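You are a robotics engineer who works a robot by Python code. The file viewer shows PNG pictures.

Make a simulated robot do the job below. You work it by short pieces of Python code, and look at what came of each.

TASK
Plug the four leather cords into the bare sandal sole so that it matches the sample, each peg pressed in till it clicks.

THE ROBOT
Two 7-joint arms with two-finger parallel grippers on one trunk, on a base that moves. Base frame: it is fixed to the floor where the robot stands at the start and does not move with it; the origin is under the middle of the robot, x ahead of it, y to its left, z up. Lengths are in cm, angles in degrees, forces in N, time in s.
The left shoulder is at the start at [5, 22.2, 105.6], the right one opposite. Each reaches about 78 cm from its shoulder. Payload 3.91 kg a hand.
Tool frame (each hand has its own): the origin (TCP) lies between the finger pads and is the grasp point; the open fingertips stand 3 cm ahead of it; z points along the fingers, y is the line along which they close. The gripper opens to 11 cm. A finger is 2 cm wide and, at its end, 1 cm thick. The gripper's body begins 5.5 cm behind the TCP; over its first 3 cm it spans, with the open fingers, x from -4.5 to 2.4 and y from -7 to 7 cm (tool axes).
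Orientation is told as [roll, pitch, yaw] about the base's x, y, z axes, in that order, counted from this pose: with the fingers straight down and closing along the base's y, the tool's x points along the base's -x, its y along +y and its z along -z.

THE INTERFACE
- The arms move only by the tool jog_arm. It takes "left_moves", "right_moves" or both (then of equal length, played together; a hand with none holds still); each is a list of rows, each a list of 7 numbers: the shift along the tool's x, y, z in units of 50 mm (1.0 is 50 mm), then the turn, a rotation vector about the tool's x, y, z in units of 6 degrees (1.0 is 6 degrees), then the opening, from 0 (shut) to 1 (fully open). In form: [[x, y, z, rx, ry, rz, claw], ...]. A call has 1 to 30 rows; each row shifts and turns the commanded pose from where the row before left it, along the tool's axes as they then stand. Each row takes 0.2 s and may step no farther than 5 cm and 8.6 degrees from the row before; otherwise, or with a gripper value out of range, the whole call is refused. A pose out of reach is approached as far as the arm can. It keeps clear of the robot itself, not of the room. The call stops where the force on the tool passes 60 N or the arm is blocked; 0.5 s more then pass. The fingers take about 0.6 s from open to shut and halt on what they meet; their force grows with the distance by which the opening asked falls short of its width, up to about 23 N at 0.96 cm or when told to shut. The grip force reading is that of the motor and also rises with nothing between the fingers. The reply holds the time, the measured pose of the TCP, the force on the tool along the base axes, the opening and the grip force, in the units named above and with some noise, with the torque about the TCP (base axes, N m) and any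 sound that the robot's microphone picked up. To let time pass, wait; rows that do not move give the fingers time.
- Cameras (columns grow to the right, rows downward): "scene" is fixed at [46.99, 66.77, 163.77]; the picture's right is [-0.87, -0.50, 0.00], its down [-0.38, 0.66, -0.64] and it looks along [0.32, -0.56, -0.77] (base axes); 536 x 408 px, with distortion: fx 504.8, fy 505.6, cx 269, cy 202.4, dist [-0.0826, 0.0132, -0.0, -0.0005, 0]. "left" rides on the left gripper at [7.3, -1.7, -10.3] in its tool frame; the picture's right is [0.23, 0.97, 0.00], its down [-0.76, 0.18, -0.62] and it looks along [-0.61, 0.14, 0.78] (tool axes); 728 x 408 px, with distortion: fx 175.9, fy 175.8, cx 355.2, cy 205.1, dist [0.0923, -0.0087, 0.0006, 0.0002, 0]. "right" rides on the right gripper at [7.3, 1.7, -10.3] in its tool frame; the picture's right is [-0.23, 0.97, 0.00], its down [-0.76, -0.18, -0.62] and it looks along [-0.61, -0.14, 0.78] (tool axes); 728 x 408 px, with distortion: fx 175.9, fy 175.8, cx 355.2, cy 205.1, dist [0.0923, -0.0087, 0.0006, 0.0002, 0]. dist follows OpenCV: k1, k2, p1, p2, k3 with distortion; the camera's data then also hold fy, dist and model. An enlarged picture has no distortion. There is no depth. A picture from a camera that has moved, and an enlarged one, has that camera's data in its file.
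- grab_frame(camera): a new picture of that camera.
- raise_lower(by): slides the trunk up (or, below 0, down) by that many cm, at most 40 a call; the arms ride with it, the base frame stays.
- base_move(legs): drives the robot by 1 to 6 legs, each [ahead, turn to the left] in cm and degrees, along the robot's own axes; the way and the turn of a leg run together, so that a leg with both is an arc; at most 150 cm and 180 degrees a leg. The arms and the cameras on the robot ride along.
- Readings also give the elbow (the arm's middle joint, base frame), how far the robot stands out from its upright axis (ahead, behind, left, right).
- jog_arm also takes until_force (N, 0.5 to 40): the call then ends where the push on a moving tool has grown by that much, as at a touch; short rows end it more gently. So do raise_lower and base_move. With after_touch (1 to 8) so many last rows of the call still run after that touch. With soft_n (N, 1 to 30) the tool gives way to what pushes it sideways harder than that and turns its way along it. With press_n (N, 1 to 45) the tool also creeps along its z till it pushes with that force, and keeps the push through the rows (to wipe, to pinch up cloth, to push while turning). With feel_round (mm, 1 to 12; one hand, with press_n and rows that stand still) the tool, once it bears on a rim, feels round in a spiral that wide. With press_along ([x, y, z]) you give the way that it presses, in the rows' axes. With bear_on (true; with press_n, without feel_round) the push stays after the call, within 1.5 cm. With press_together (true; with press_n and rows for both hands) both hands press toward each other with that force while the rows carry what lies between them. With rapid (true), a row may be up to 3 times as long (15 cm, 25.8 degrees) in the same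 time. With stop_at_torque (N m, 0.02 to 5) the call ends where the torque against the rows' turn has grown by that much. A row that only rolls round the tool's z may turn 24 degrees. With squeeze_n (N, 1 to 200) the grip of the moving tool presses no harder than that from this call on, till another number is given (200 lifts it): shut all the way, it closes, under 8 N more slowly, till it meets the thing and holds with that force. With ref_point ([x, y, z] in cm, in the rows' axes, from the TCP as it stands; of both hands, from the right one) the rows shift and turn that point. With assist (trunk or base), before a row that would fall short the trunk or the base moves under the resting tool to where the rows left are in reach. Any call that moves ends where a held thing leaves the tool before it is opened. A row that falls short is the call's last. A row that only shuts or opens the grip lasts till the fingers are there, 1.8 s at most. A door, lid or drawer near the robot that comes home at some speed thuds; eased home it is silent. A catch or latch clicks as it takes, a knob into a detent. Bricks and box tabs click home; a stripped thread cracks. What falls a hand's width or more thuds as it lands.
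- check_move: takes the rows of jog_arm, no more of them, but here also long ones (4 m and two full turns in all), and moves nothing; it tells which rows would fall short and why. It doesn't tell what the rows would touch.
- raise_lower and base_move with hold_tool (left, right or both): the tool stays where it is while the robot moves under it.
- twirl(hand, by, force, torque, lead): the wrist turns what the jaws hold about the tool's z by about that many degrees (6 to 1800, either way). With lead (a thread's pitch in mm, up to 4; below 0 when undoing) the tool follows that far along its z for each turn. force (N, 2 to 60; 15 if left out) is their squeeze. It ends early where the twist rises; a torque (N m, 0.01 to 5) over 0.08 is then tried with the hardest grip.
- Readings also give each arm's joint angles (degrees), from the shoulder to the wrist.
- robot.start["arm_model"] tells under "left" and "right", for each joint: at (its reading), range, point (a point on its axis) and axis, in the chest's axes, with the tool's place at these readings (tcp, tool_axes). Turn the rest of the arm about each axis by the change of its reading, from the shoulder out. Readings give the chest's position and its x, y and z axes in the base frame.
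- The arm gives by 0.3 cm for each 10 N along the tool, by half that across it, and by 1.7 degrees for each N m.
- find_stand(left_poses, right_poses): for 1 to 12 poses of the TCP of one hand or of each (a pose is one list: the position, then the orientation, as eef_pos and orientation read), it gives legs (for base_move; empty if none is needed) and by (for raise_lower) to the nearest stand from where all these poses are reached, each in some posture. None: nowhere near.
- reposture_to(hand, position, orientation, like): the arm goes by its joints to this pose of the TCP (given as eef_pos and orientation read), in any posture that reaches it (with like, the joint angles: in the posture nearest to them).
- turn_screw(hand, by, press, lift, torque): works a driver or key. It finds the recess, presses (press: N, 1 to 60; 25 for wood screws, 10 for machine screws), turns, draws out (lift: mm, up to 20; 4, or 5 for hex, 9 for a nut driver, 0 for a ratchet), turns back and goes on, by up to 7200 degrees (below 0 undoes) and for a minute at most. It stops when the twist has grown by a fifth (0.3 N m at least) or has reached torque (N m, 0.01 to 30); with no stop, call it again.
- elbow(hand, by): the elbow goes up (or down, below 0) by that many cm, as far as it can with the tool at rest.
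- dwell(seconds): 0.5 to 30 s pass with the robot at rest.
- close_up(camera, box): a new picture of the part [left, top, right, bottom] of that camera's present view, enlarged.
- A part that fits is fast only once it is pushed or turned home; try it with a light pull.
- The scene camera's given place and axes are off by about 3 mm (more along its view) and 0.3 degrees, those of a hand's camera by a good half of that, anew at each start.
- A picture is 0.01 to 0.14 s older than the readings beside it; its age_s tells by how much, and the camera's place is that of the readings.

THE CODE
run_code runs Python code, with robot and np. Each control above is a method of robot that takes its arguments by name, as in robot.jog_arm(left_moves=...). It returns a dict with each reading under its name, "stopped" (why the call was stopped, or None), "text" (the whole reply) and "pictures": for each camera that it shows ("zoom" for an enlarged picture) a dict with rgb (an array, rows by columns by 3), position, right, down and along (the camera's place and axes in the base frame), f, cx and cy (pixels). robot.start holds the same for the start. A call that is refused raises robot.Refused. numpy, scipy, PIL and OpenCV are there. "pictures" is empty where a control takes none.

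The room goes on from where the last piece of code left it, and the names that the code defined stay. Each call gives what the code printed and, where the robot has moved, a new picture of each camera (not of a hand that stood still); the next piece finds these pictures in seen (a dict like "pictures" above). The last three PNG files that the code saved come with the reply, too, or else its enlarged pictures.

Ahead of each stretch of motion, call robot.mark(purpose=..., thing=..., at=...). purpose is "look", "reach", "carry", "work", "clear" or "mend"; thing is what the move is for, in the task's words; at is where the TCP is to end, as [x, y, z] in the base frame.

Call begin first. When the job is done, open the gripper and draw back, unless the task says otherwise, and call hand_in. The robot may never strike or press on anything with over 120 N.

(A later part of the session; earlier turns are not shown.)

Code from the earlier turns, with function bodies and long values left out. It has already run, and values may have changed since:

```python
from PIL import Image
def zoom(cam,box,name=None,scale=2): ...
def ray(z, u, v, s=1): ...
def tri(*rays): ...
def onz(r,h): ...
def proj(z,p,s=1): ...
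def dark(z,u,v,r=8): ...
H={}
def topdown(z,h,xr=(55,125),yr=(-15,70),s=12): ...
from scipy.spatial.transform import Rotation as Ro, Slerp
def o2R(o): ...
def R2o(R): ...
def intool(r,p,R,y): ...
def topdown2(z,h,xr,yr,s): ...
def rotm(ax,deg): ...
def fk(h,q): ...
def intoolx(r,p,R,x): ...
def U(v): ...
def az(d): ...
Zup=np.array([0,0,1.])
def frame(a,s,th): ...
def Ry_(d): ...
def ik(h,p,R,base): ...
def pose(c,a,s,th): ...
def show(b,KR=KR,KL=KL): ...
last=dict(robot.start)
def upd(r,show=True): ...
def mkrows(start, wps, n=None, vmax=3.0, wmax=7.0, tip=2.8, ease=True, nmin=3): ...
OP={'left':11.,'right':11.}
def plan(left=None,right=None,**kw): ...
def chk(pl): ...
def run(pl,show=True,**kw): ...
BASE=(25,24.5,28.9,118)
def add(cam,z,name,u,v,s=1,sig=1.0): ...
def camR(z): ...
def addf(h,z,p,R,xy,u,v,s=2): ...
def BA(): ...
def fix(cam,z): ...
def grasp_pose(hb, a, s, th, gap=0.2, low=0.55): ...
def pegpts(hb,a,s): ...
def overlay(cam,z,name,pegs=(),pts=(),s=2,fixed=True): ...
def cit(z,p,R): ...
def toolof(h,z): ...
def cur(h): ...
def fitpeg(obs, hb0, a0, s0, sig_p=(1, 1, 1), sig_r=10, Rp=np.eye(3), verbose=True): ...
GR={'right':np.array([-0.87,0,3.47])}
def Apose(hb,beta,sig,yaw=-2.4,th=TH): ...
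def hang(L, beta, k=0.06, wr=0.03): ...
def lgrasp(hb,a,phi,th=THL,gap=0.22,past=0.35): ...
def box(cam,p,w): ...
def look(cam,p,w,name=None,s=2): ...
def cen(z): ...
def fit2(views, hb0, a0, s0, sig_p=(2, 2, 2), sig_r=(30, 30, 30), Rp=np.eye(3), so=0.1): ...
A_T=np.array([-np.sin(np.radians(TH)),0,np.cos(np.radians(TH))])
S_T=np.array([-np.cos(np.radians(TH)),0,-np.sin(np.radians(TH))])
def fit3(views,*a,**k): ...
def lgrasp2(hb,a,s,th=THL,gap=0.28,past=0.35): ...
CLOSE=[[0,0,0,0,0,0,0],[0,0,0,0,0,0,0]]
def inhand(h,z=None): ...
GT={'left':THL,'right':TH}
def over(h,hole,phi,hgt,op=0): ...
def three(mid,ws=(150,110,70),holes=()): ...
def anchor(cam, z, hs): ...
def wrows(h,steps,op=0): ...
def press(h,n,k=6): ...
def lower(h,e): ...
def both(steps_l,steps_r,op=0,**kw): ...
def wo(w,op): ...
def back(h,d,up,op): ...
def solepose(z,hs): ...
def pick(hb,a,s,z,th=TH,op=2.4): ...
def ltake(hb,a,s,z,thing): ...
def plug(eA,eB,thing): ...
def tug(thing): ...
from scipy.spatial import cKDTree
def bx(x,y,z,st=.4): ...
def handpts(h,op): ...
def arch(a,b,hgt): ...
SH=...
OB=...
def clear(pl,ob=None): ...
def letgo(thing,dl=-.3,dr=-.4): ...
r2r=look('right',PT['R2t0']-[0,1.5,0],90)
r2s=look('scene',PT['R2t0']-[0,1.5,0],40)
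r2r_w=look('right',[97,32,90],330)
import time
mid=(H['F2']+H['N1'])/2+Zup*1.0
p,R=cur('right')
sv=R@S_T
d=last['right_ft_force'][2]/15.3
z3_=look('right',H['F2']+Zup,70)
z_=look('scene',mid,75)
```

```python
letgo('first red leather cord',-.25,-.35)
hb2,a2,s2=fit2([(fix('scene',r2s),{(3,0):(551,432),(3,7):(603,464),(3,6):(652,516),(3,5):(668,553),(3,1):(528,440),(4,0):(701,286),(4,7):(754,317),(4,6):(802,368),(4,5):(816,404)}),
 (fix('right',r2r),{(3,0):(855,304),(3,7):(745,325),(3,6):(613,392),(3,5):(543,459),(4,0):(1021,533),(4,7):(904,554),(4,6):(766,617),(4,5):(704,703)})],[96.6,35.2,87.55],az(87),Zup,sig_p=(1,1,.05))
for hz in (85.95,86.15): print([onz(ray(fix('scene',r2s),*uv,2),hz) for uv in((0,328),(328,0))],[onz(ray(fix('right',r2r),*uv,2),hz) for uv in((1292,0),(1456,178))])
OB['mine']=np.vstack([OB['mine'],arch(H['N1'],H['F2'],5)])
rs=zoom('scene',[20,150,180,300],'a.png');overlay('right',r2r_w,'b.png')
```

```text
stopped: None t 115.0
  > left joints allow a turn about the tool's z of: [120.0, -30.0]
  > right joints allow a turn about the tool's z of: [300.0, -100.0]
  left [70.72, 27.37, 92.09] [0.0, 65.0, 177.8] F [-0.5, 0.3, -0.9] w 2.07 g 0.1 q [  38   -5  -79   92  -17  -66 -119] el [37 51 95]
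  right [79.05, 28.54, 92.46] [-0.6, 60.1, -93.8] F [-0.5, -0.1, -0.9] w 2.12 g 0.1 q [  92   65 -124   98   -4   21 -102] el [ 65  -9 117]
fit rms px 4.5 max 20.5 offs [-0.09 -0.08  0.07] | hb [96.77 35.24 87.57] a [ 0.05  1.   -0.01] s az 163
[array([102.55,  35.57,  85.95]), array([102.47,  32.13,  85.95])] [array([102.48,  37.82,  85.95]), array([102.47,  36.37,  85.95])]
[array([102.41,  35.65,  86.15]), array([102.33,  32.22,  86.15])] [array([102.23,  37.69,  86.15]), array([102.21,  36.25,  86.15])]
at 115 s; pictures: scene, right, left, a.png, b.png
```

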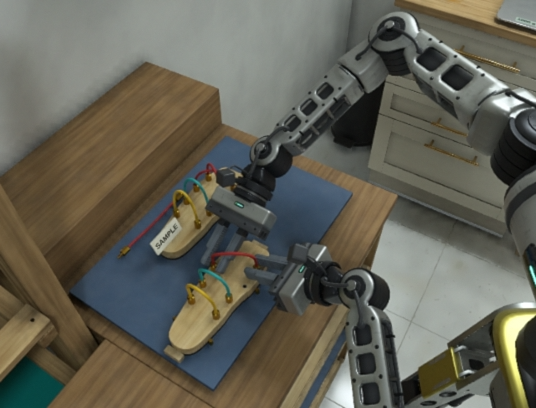

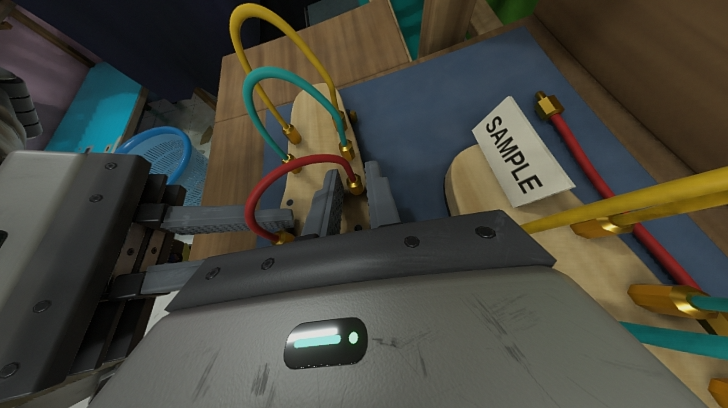

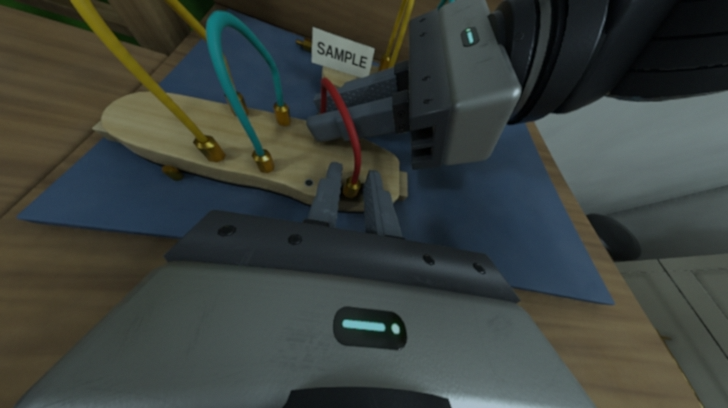

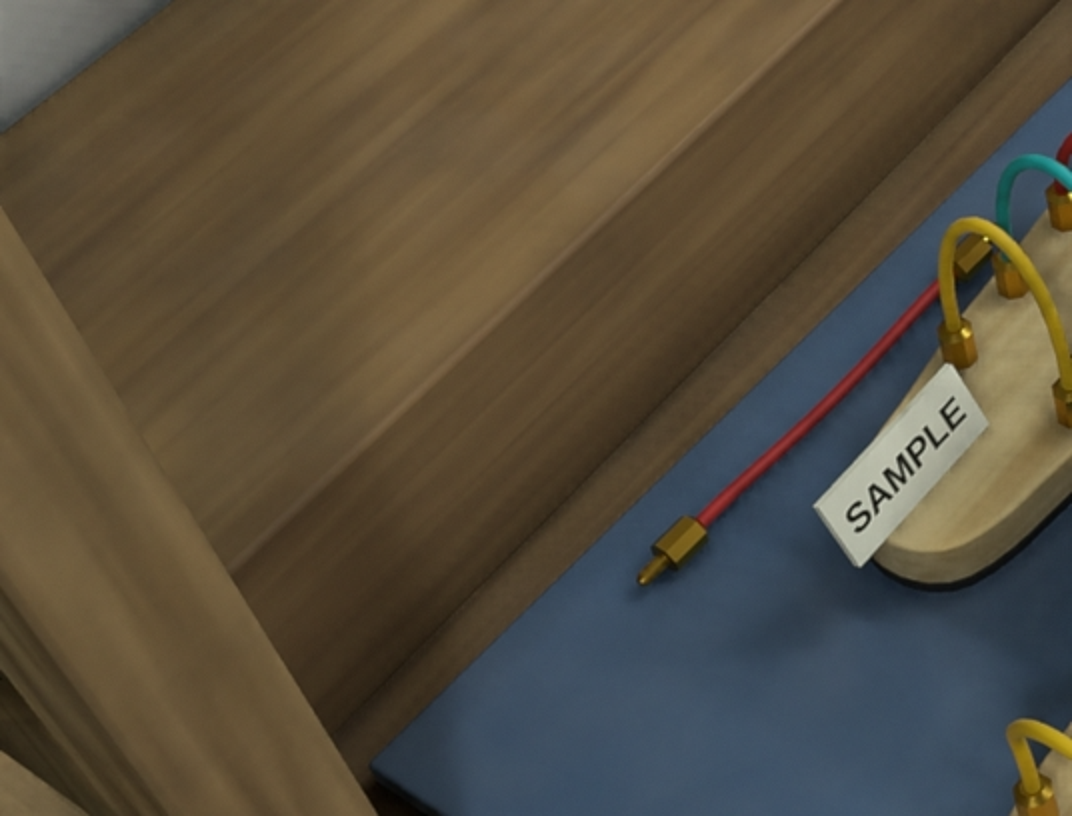

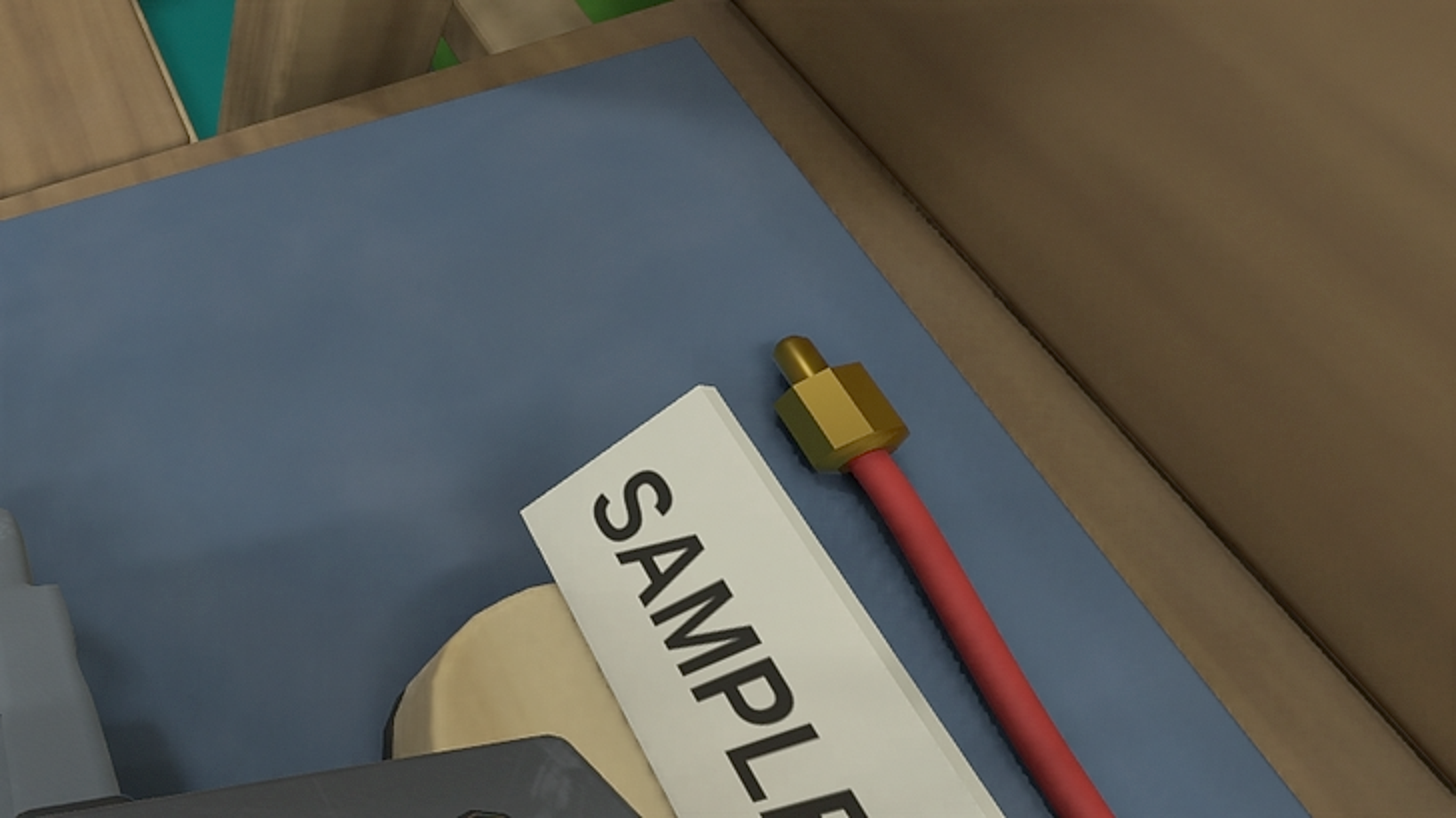

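```python
FL=np.diag([-1.,-1,1]);hb2=np.array([96.74,35.24,87.55])
def g2pose(th,lean,yaw,flip,hb=None,gap=.25,low=.5):
    hb=hb2 if hb is None else hb
    a=az(yaw);s=rotm(a,-lean)@Zup;p,R=grasp_pose(hb,a,s,th,gap=gap,low=low-1.5*np.sin(np.radians(lean)))
    return p,(R@FL if flip else R)
TR={k:cKDTree(v) for k,v in OB.items()}
def clr(p,R,op=2.2):
    o={}
    for n,q in handpts('right',op).items():
        for k in('sample','label','riser'):
            d=TR[k].query(p+q@R.T)[0].min()
            if d<o.get(k,(9,))[0]: o[k]=(round(float(d),1),n)
    return o
for flip in (1,0):
  for th in (60,):
    for lean in (0,3,6):
      for yaw in (84,87,91):
        p,R=g2pose(th,lean,yaw,flip);W=p-19*R[:,2]
        print(flip,th,lean,yaw,clr(p,R),W,[round(float(np.linalg.norm(W-(np.array([b[0],b[1],b[3]])+rotm(Zup,b[2])@[5,-22.2,0]))),1) for b in (BASE,(25,24.5,28.9,108),(26.7,25.6,37,118))])
p,R=g2pose(60,3,87,1)
pl_=plan(right=[back('right',4,.5,2.2),(np.array([80,24,106]),Slerp([0,1],Ro.from_matrix([cur('right')[1],R]))(.5).as_matrix(),2.6),(p-R[:,2]*3+Zup*10,R,2.6),(p,R,2.2)]);chk(pl_)
```

```text
1 60 0 84 {'sample': (0.2, 'finger'), 'label': (1.4, 'body'), 'riser': (0.8, 'body')} [ 95.47  23.19 106.6 ] [58.7, 57.6, 54.1]
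1 60 0 87 {'sample': (0.4, 'finger'), 'label': (1.5, 'body'), 'riser': (0.5, 'body')} [ 96.11  23.14 106.6 ] [59.3, 58.2, 54.7]
1 60 0 91 {'sample': (0.6, 'finger'), 'label': (1.7, 'body'), 'riser': (0.1, 'body')} [ 96.95  23.13 106.6 ] [60.1, 59.0, 55.5]
1 60 3 84 {'sample': (0.1, 'finger'), 'label': (1.3, 'body'), 'riser': (1.2, 'body')} [ 94.48  23.3  106.65] [57.7, 56.6, 53.2]
1 60 3 87 {'sample': (0.3, 'finger'), 'label': (1.2, 'body'), 'riser': (1.0, 'body')} [ 95.11  23.19 106.65] [58.3, 57.2, 53.7]
1 60 3 91 {'sample': (0.5, 'finger'), 'label': (1.3, 'body'), 'riser': (0.5, 'body')} [ 95.95  23.11 106.65] [59.1, 58.0, 54.5]
1 60 6 84 {'sample': (0.1, 'finger'), 'label': (1.1, 'body'), 'riser': (1.7, 'body')} [ 93.48  23.4  106.65] [56.8, 55.7, 52.2]
1 60 6 87 {'sample': (0.2, 'finger'), 'label': (1.0, 'body'), 'riser': (1.4, 'body')} [ 94.1   23.25 106.65] [57.4, 56.3, 52.8]
1 60 6 91 {'sample': (0.3, 'body'), 'label': (1.0, 'body'), 'riser': (0.8, 'body')} [ 94.94  23.09 106.65] [58.1, 57.0, 53.6]
0 60 0 84 {'sample': (0.1, 'cam'), 'label': (1.4, 'body'), 'riser': (0.8, 'body')} [ 95.47  23.19 106.6 ] [58.7, 57.6, 54.1]
0 60 0 87 {'sample': (0.4, 'finger'), 'label': (1.5, 'body'), 'riser': (0.5, 'body')} [ 96.11  23.14 106.6 ] [59.3, 58.2, 54.7]
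0 60 0 91 {'sample': (0.6, 'finger'), 'label': (1.7, 'body'), 'riser': (0.1, 'body')} [ 96.95  23.13 106.6 ] [60.1, 59.0, 55.5]
0 60 3 84 {'sample': (0.0, 'cam'), 'label': (1.3, 'body'), 'riser': (1.2, 'body')} [ 94.48  23.3  106.65] [57.7, 56.6, 53.2]
0 60 3 87 {'sample': (0.3, 'finger'), 'label': (1.2, 'body'), 'riser': (1.0, 'body')} [ 95.11  23.19 106.65] [58.3, 57.2, 53.7]
0 60 3 91 {'sample': (0.5, 'finger'), 'label': (1.3, 'body'), 'riser': (0.5, 'body')} [ 95.95  23.11 106.65] [59.1, 58.0, 54.5]
0 60 6 84 {'sample': (0.1, 'cam'), 'label': (1.1, 'body'), 'riser': (1.7, 'body')} [ 93.48  23.4  106.65] [56.8, 55.7, 52.2]
0 60 6 87 {'sample': (0.1, 'cam'), 'label': (1.0, 'body'), 'riser': (1.4, 'body')} [ 94.1   23.25 106.65] [57.4, 56.3, 52.8]
0 60 6 91 {'sample': (0.3, 'body'), 'label': (1.0, 'body'), 'riser': (0.8, 'body')} [ 94.94  23.09 106.65] [58.1, 57.0, 53.6]
18 rows: every row is in reach
at 115 s; pictures: scene
```

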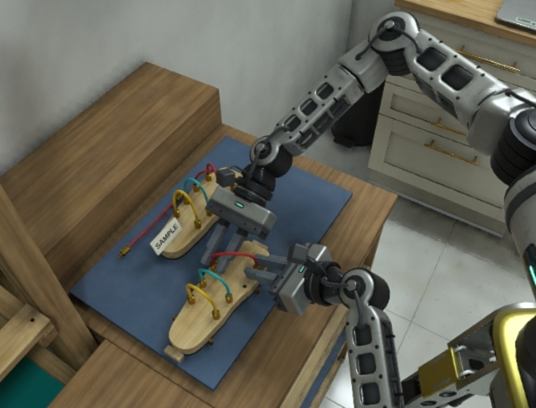

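```python
OB['sample']=np.vstack([arch(SH['N4'],SH['F4'],7.3),arch(SH['N3'],SH['F3'],6.3),arch(SH['N1'],SH['F2'],5),arch(SH['N2'],SH['F1'],5.7),bx((85,93.5),(8.6,25),(87,89.75)),bx((86,92.9),(25,32.3),(87,89.75))])
TR={k:cKDTree(v) for k,v in OB.items()}
pg,Rg=g2pose(60,3.5,87,1);print(clr(pg,Rg))
sl=Slerp([0,1],Ro.from_matrix([cur('right')[1],Rg]))
aB=U([-0.35,0.2,-.9]);psb,Rsb=lgrasp2(np.array([64,34,99.]),aB,az(165))
pl_=plan(right=[back('right',4,.5,2.2),(np.array([81,25,103.5]),sl(.35).as_matrix(),2.6),(np.array([92,31,103]),sl(.85).as_matrix(),2.8),(pg+Zup*7,Rg,2.8),(pg+Zup*3.2,Rg,2.8)],left=[back('left',3,.5,2.3),(psb,Rsb,4)],vmax=2.2,wmax=5);chk(pl_);clear(pl_)
```

```text
{'sample': (0.7, 'body'), 'label': (1.2, 'body'), 'riser': (1.0, 'body')}
19 rows: every row is in reach
left {'sole': (0.3, 'finger', 0), 'mine': (0.3, 'finger', 0)}
right {'sample': (1.8, 'finger', 18), 'sole': (0.9, 'finger', 0), 'mine': (0.5, 'finger', 0), 'label': (2.9, 'finger', 18), 'riser': (2.0, 'body', 18)}
hands 3.1125639551098723
at 115 s; pictures: scene
```

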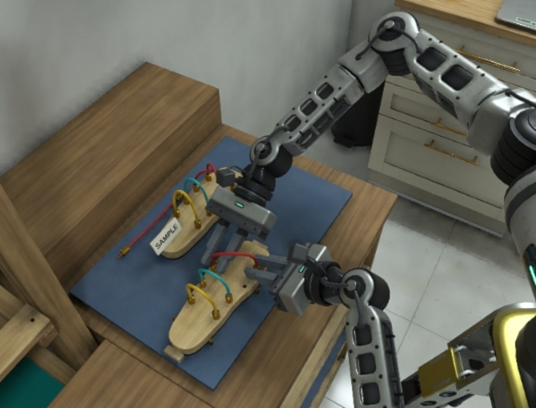

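```python
robot.mark(purpose='reach',thing='second red leather cord',at=pg.tolist())
run(pl_);print(pg+Zup*3.2,cur('right')[0],R2o(Rg),last['chest position'])
a2=az(87)
v1=look('right',hb2-a2,110);overlay('right',v1,'a.png',[(hb2,a2,Zup)])
z2_=look('scene',[94,29,94],130,'b.png')
z_=look('scene',[76,31,90],80);overlay('scene',z_,'c.png',[(H['F2'],-Zup,az(-93)),(H['N1'],-Zup,az(178))],pts=[H[k] for k in H])
```

```text
stopped: None t 119.3
  > left joints allow a turn about the tool's z of: [130.0, -80.0]
  > right joints allow a turn about the tool's z of: [250.0, -100.0]
  left [63.3, 33.88, 101.96] [-9.2, 41.2, 159.1] F [-0.7, -0.8, -0.1] w 3.9 g 0.0 q [  52    2  -64  117   24  -99 -144] el [ 40  57 100]
  right [96.32, 32.79, 93.38] [4.0, 30.2, -90.7] F [-0.4, -0.1, 0.3] w 2.69 g 0.1 q [  88   26 -114   30  -41   58  -68] el [ 70  10 116]
[96.44 32.64 93.43] [96.35 32.78 93.33] [  4.04  29.94 -90.98] [24.86, 24.54, 118.01]
at 119 s; pictures: scene, right, left, a.png, b.png, c.png
```

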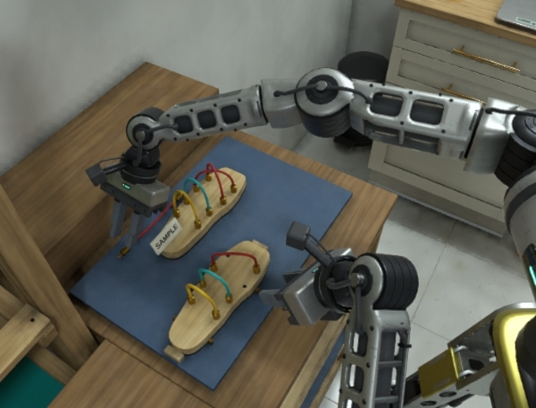

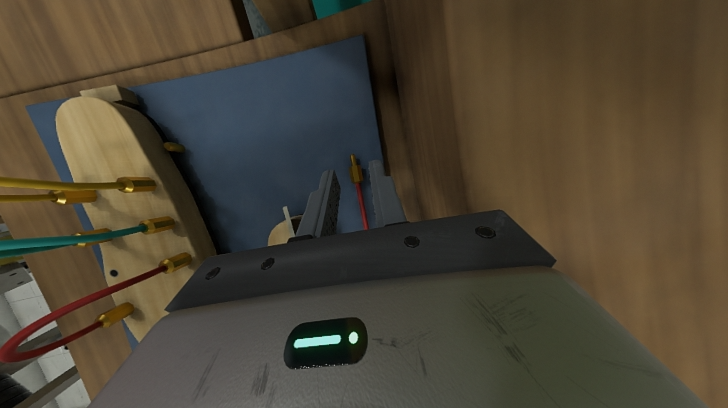

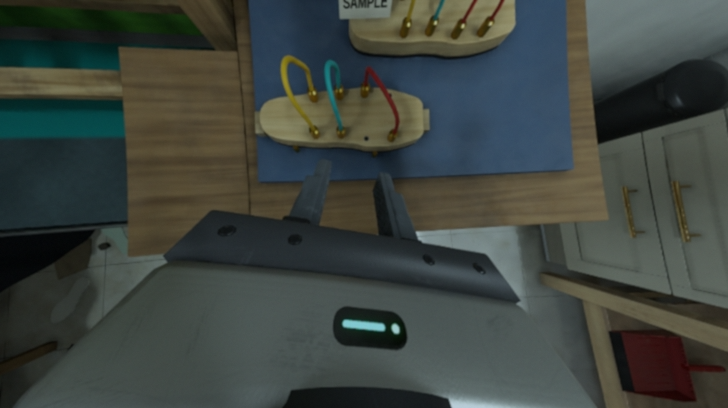

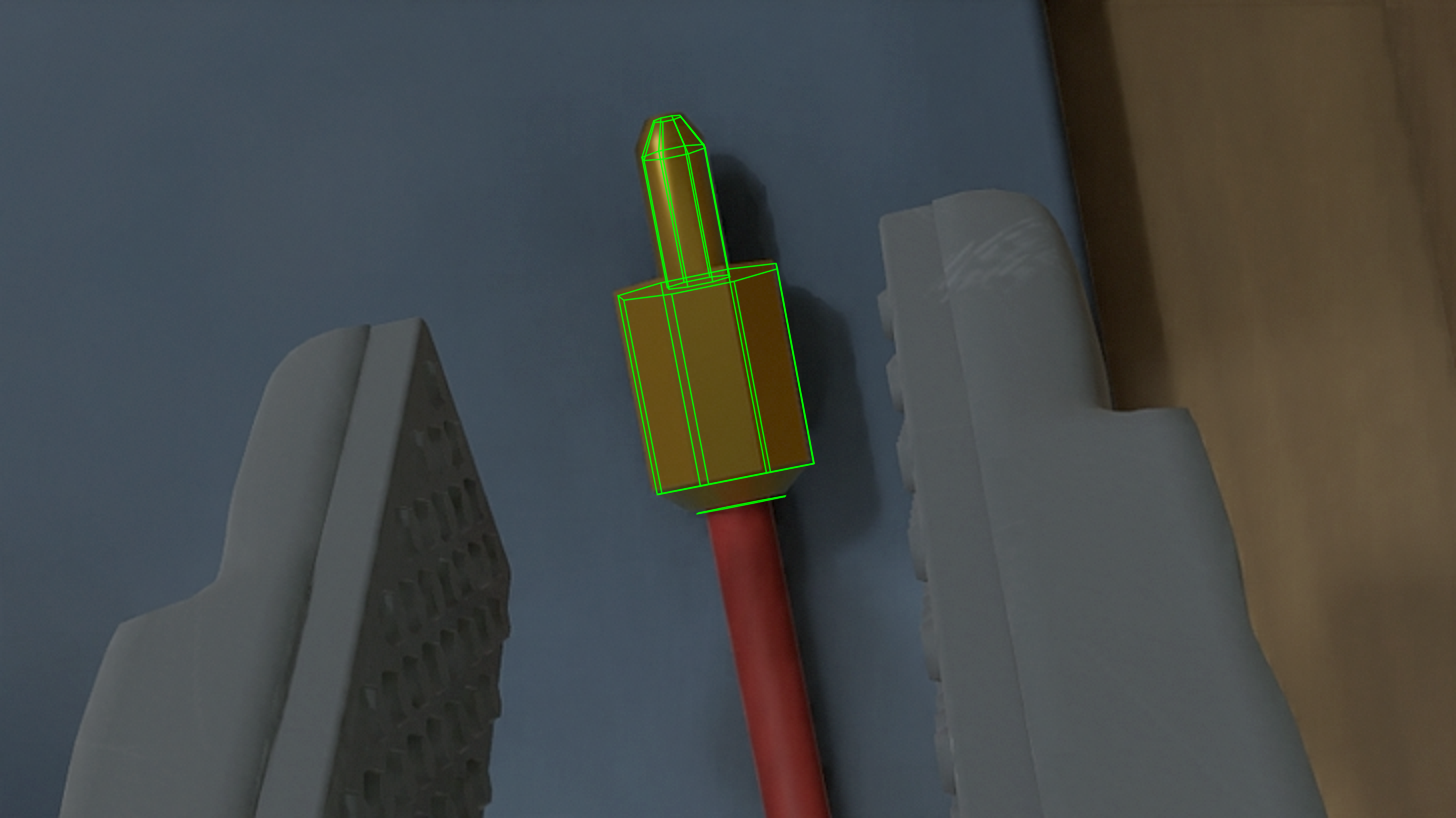

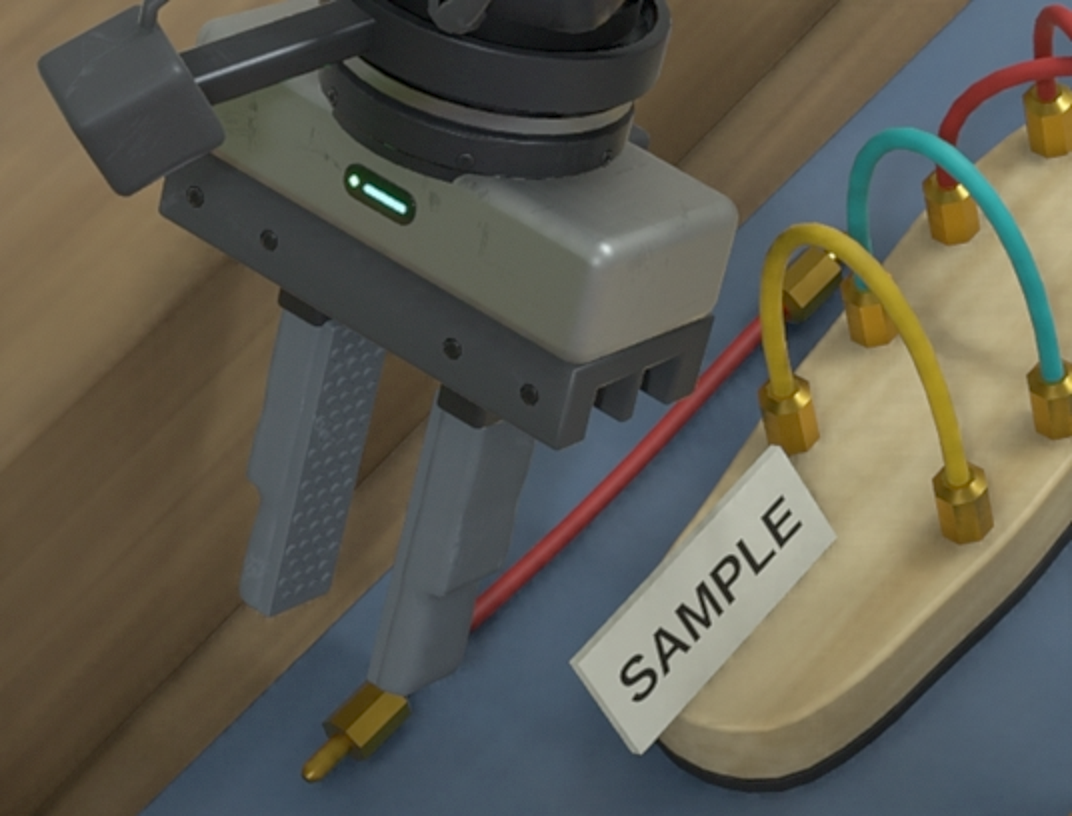

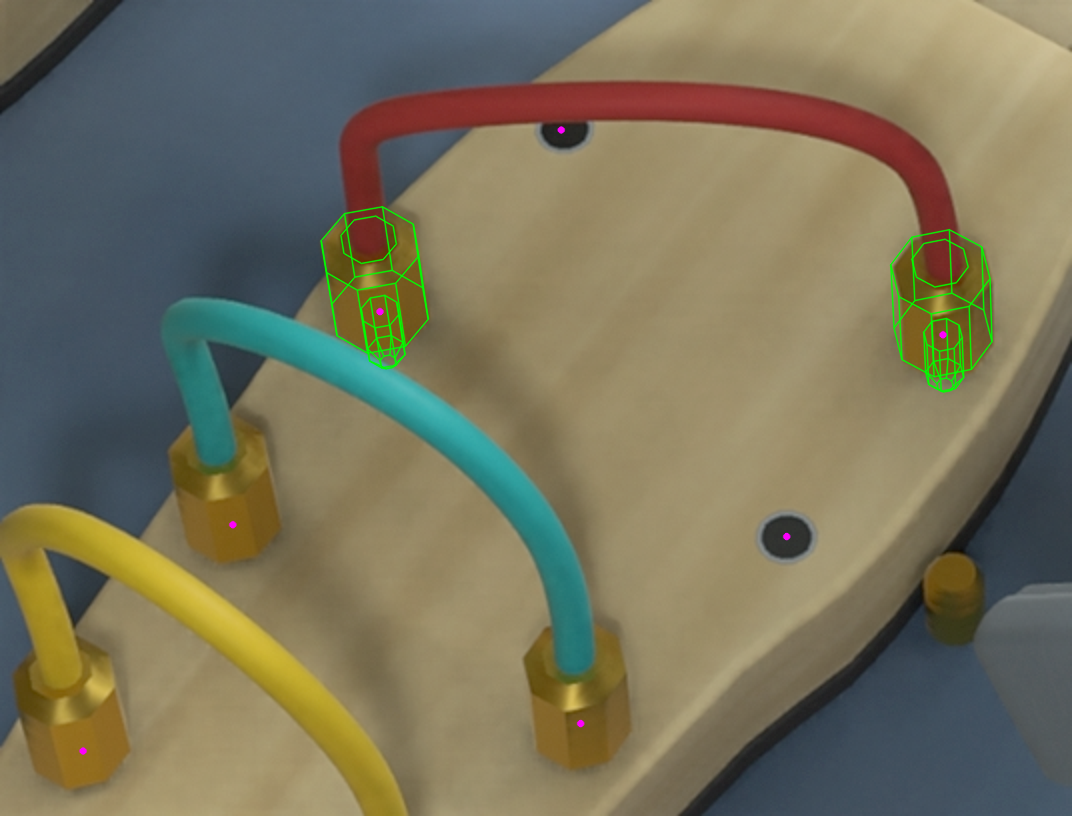

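```python
solepose(z_,{'F1':(565,130),'N2':(787,537)})
hb2=np.array([96.72,35.26,87.55]);pg,Rg=g2pose(60,3.5,87,1,low=.53)
rows=mkrows((*toolof('right',v1),OP['right']),[(pg,Rg,2.2)],vmax=.7)
run({'right_moves':rows},until_force=5);print(pg,cur('right')[0])
v1=look('right',hb2-a2,80);overlay('right',v1,'a.png',[(hb2,a2,Zup)])
z2_=look('scene',[94,30,92],110,'b.png')
```

```text
sole shift [-0.12  0.15] 0.24135649875155202
stopped: None t 121.1
  > right joints allow a turn about the tool's z of: [250.0, -100.0]
  left [63.27, 33.86, 101.99] [-9.2, 41.3, 159.1] F [-0.2, 0.9, -0.7] w 3.9 g 0.0 q [  52    2  -64  117   24  -99 -144] el [ 40  57 100]
  right [96.52, 32.63, 90.44] [4.0, 29.9, -91.3] F [1.1, -0.7, 3.2] w 2.41 g 0.1 q [  83   23 -113   23  -40   59  -72] el [ 69  12 113]
[96.42 32.66 90.2 ] [96.53 32.58 90.48]
at 121 s; pictures: scene, right, a.png, b.png
```

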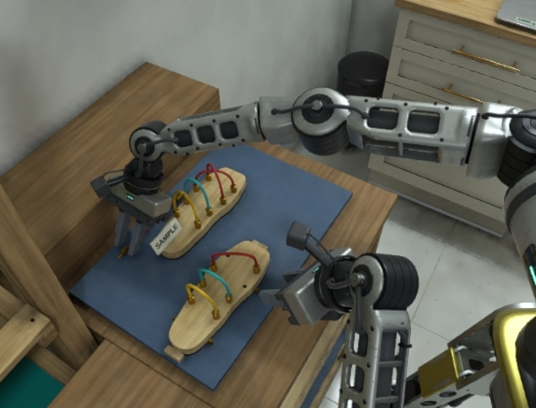

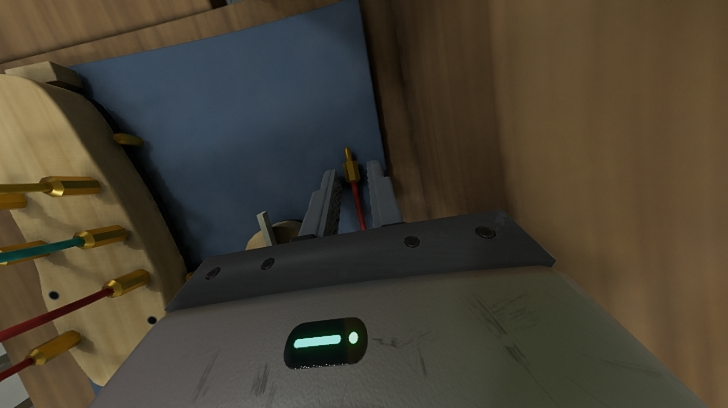

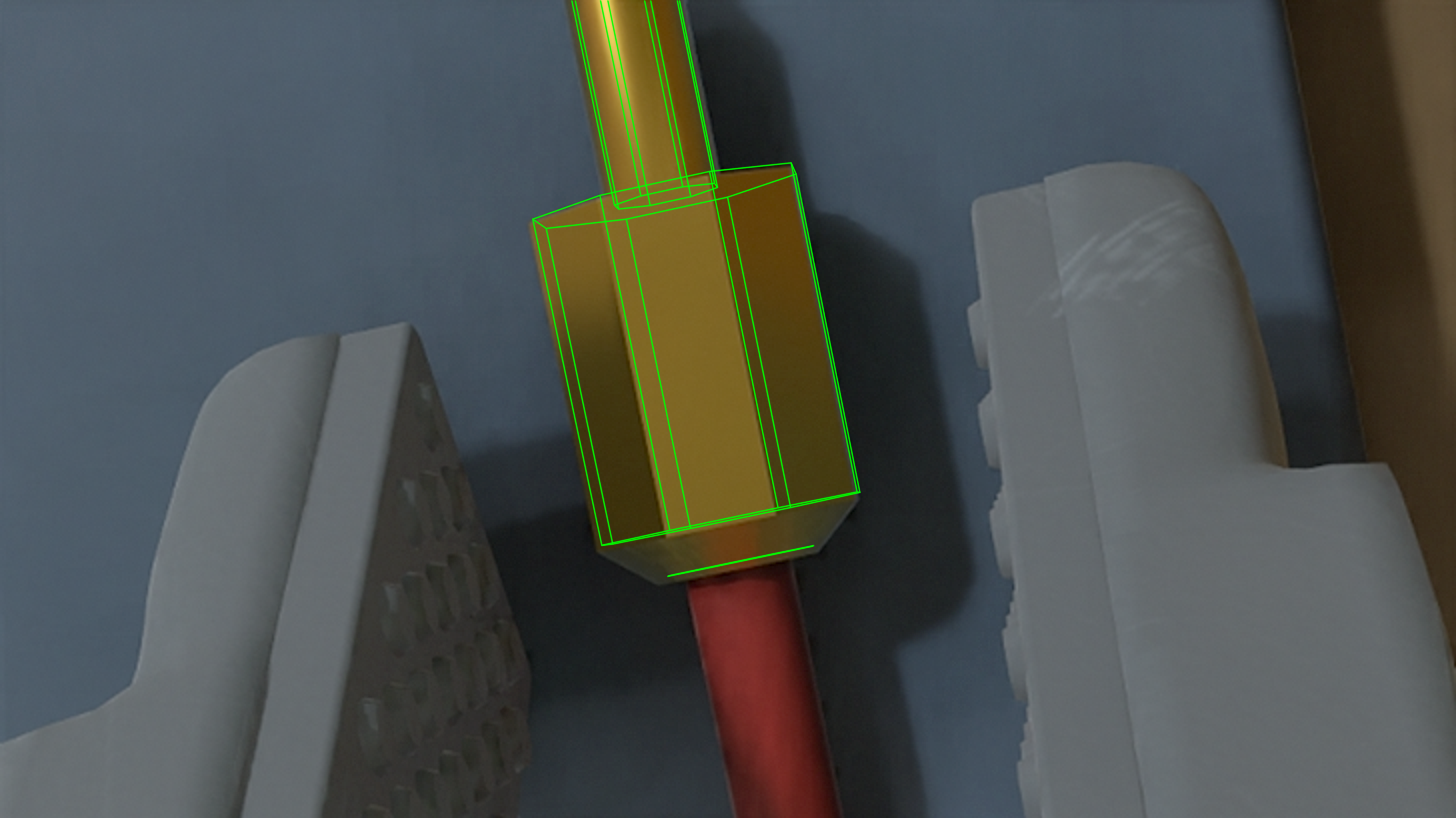

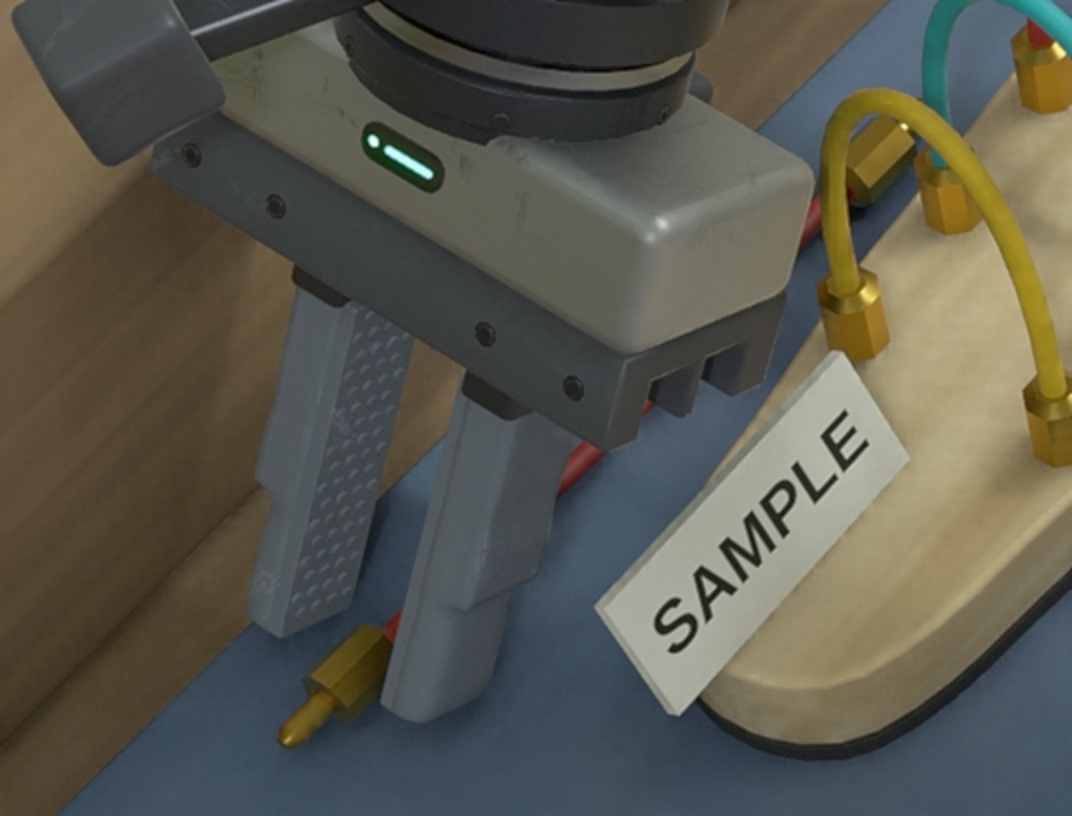

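```python
p,R=toolof('right',v1);q=(R@FL).T@(hb2-p);print(last['right_moment'],q,'gap',(q-[-1,0,2.95])@A_T,'low',(q-[1,0,2.95])@S_T)
run({'right_moves':wrows('right',[[-.05,.06,0]],1.8)+CLOSE})
v1=look('right',hb2-a2*.3,80);overlay('right',v1,'a.png',[(hb2,a2,Zup)])
z2_=look('scene',hb2-a2*.3,40);overlay('scene',z2_,'b.png',[(hb2,a2,Zup)])
```

```text
[-0.05, 0.06, -0.02] [-0.87  0.13  3.88] gap 0.3487680593835831 low 0.12697607009783424
stopped: None t 122.1
  > right joints allow a turn about the tool's z of: [250.0, -100.0]
  left [63.27, 33.88, 101.98] [-9.2, 41.3, 159.1] F [0.2, 0.3, 0.1] w 3.9 g 0.0 q [  52    2  -64  117   24  -99 -144] el [ 40  57 100]
  right [96.5, 32.75, 90.35] [4.4, 29.6, -91.0] F [-0.3, -1.4, 3.7] w 1.12 g 23.0 q [  83   24 -113   24  -41   58  -71] el [ 69  12 114]
at 122 s; pictures: scene, right, a.png, b.png
```

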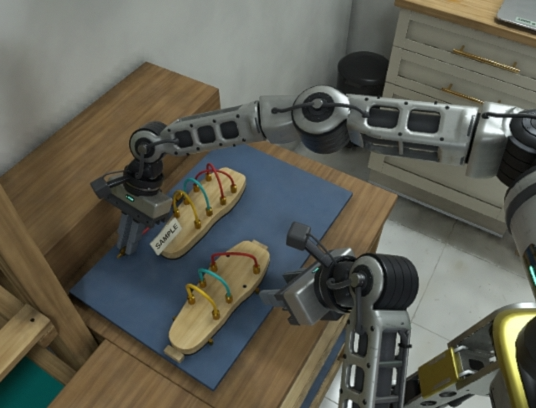

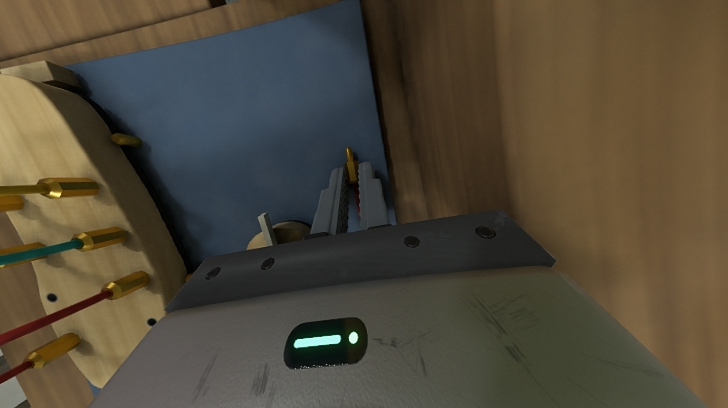

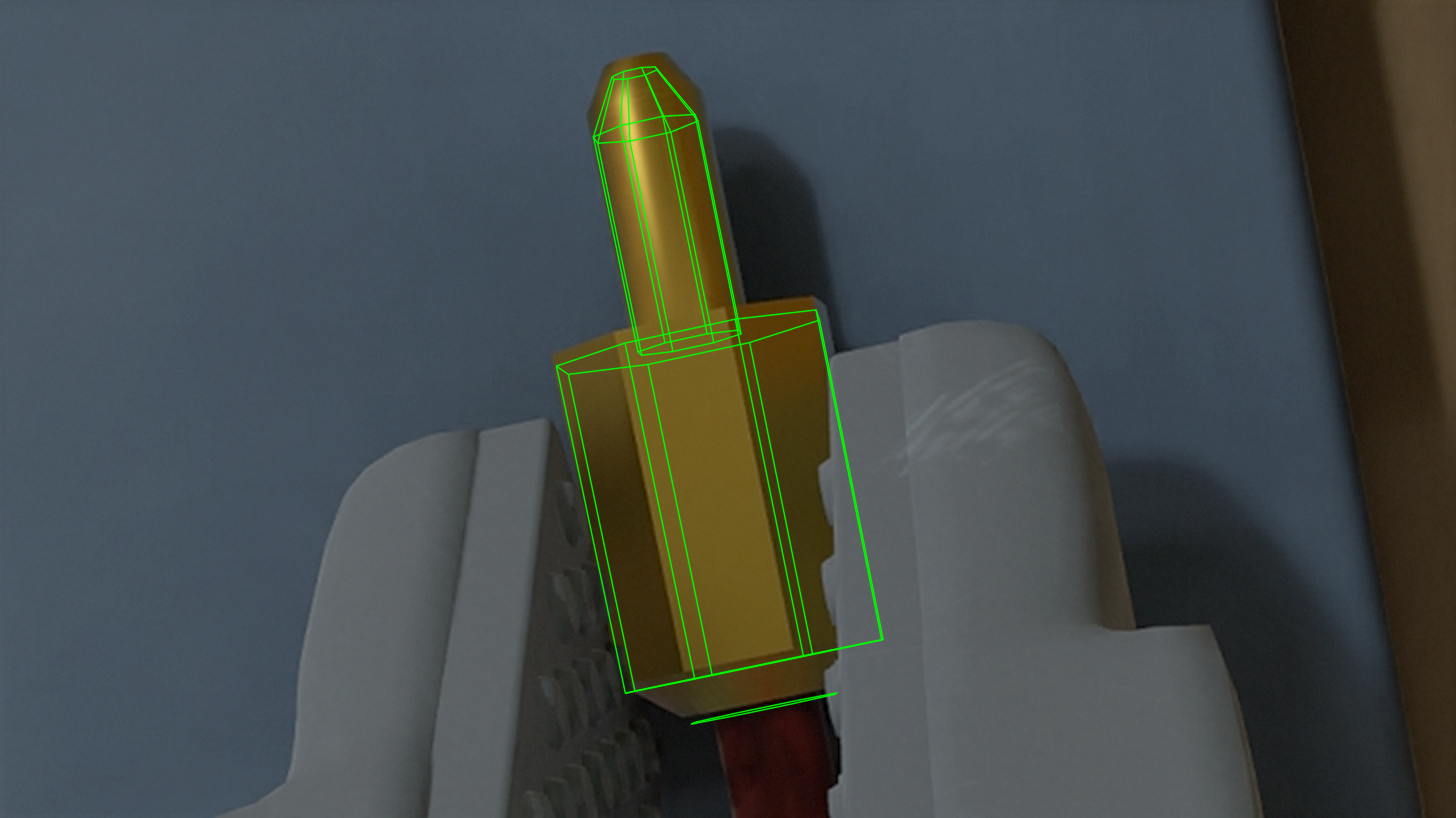

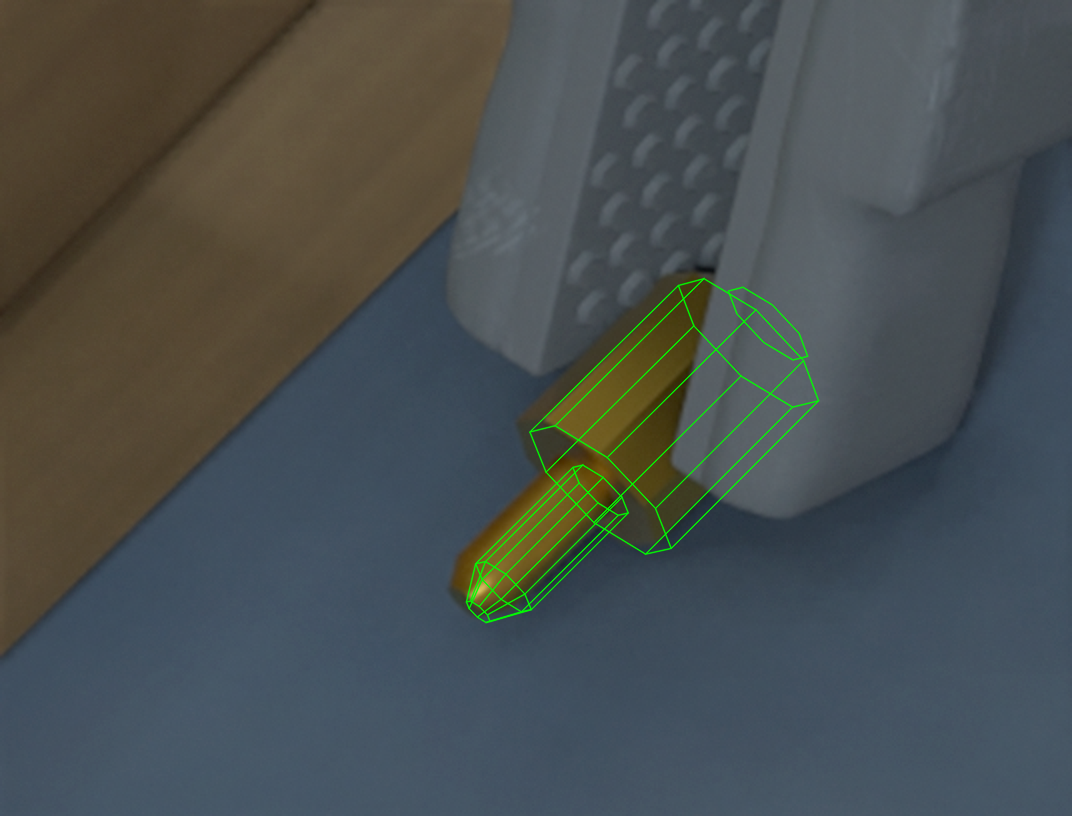

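```python
p,R=toolof('right',v1);Rf=R@FL
f=fit2([(fix('right',v1),{(3,7):(615,331),(3,0):(725,306),(3,6):(553,356),(3,1):(812,295),(4,7):(683,673),(4,0):(794,648),'tip':(636,59)})],hb2,Rf@A_T,Rf@S_T,sig_p=(.1,.1,.1),sig_r=(2,2,2))
q=Rf.T@(f[0]-p);print(q,Rf.T@f[1],'gap',(q-[-1,0,2.95])@A_T,'low',(q-[1,0,2.95])@S_T)
GR['right']=q.copy()
def fl(w): return (w[0],w[1]@FL,w[2])
def inhand(h,z=None):
    p,R=toolof(h,z) if z else cur(h);t=np.radians(GT[h])
    if h=='right': R=R@FL
    return p+R@GR[h],R@[-np.sin(t),0,np.cos(t)],R@[-np.cos(t),0,-np.sin(t)]
A2=fl(Apose([79,27,104],58,84,-9))
wps=[(p+Zup*4,R,0),(p+[-.2,.6,11],R,0),fl(Apose([95.5,36.5,107],6,8,80)),fl(Apose([91,34,112.5],22,34,50)),fl(Apose([84,29.5,110],42,62,16)),A2]
pl_=plan(right=wps,vmax=2.2,wmax=6.5);chk(pl_);clear(pl_)
chk(plan(right=wps+[fl(over('right','F1',-93,0))],vmax=2.2,wmax=6.5))
for w in wps[2:]+[fl(over('right','F1',-93,0))]:
    Q,m,e=ik('right',w[0],w[1],BASE);print([(np.round(Q[b][j]).astype(int),int(m[b][j])) for b in(1,) for j in(18,)])
w=fl(over('right','F1',-93,0));print({n:(w[0]+v@w[1].T).min(0) for n,v in handpts('right',0).items()},clr(w[0],w[1]))
```

```text
fit rms px 1.2 max 2.8 offs [] | hb [96.74 35.3  87.65] a [ 0.05  1.   -0.01] s az 172
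[-0.87  0.01  3.72] [-0.86  0.    0.5 ] gap 0.27378931708830634 low 0.2697781315770642
35 rows: right hand would fall short: row 5, 6, 7, 8, 9 (row 5: the arm is stretched; short by 3.5 cm and 8.0 degrees; another posture of the arm reaches the last pose; with assist the robot looks for a place from which the rows are in reach)
right {'sample': (1.3, 'body', 0), 'label': (2.4, 'body', 0), 'riser': (1.1, 'body', 0)}
41 rows: right hand would fall short: row 5, 6, 7, 8, 9 (row 5: joint 4 at its end (1 is at the shoulder); short by 3.4 cm and 8.0 degrees; another posture of the arm reaches the last pose; with assist the robot looks for a place from which the rows are in reach)
Traceback (most recent call last):
  File "code74", line 16, in <module>
    Q,m,e=ik('right',w[0],w[1],BASE);print([(np.round(Q[b][j]).astype(int),int(m[b][j])) for b in(1,) for j in(18,)])
    ^^^^^
TypeError: cannot unpack non-iterable NoneType object
at 122 s; pictures: scene
```

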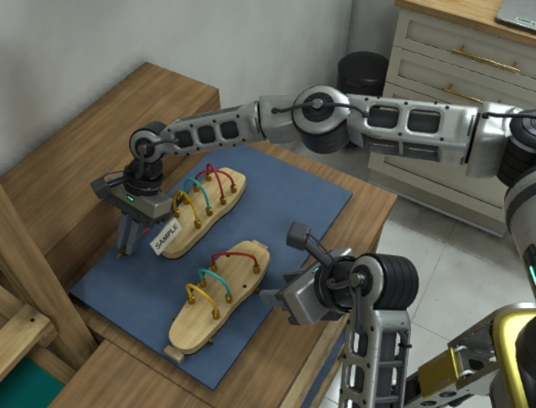

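```python
p,R=cur('right');sl=Slerp([0,1],Ro.from_matrix([R,A2[1]]))
def wp(hb,t,lean=0):
    Rk=rotm([0,-1,0],lean)@sl(t).as_matrix();a=Rk@FL@A_T
    w=(np.array(hb)-Rk@FL@GR['right'],Rk,0);W=w[0]-19*Rk[:,2]
    print(t,'beta',round(np.degrees(np.arcsin(-a[2]))),'cord az',round(np.degrees(np.arctan2(-a[1],-a[0]))%360),'z',Rk[:,2],'W',W,round(np.linalg.norm(W-[40.1,7.5,118]),1));return w
wps=[(p+Zup*4,R,0),wp([96.5,35.6,99],.01,1),wp([95.8,36.3,107.5],.07,6),wp([91.5,34.5,112.5],.3,8),wp([84,29.5,110],.68,5),wp([79,27,104],1)]
pl_=plan(right=wps,vmax=2.4,wmax=7.5);chk(pl_);clear(pl_)
w=fl(over('right','F1',-93,0))
chk(plan(right=wps+[w],vmax=2.2,wmax=6.5))
print({n:(w[0]+v@w[1].T).min(0) for n,v in handpts('right',0).items()},clr(w[0],w[1]))
```

```text
0.01 beta 0 cord az 266 z [ 0.09  0.5  -0.86] W [ 94.38  23.54 118.16] 56.6
0.07 beta -3 cord az 259 z [ 0.13  0.53 -0.84] W [ 92.7  23.6 126.1] 55.6
0.3 beta -5 cord az 232 z [ 0.07  0.66 -0.75] W [ 89.24  19.02 129.  ] 51.7
0.68 beta 20 cord az 194 z [ 0.13  0.83 -0.54] W [ 80.15  10.75 122.27] 40.4
1 beta 58 cord az 171 z [ 0.32  0.82 -0.47] W [ 71.34   8.84 115.33] 31.4
31 rows: every row is in reach
right {'sample': (1.4, 'body', 0), 'label': (2.5, 'body', 0), 'riser': (1.1, 'body', 0)}
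41 rows: every row is in reach
{'finger': array([76.21, 18.86, 89.98]), 'body': array([72.46, 12.84, 93.02]), 'wrist': array([73.81,  2.45, 95.06]), 'cam': array([74.14,  9.04, 89.37])} {'sample': (2.5, 'body'), 'label': (8.6, 'finger')}
at 122 s; pictures: scene
```

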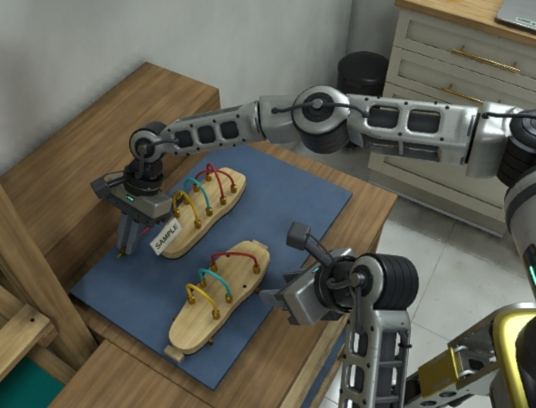

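```python
pl_=plan(right=wps,vmax=2.4,wmax=7.9);chk(pl_)
robot.mark(purpose='carry',thing='second red leather cord',at=A2[0].tolist())
run(pl_)
time.sleep(1.2)
z3_=look('right',inhand('right')[0],80);overlay('right',z3_,'a.png',[inhand('right',z3_)],s=1)
Image.fromarray(robot.grab_frame(camera='left')['pictures']['left']['rgb']).save('b.png')
```

```text
30 rows: every row is in reach
stopped: None t 128.5
  > right joints allow a turn about the tool's z of: [30.0, -300.0]
  left [63.31, 33.88, 101.97] [-9.2, 41.3, 159.1] F [1.0, 0.5, 1.1] w 3.9 g 0.0 q [  52    2  -64  117   24  -99 -144] el [ 40  57 100]
  right [77.52, 24.63, 106.16] [-47.7, -45.2, 126.1] F [-0.2, -0.4, -0.2] w 1.12 g 22.5 q [ 118   85 -125  123  -84   21  135] el [ 58 -16 119]
at 131 s; pictures: scene, right, a.png, b.png
```

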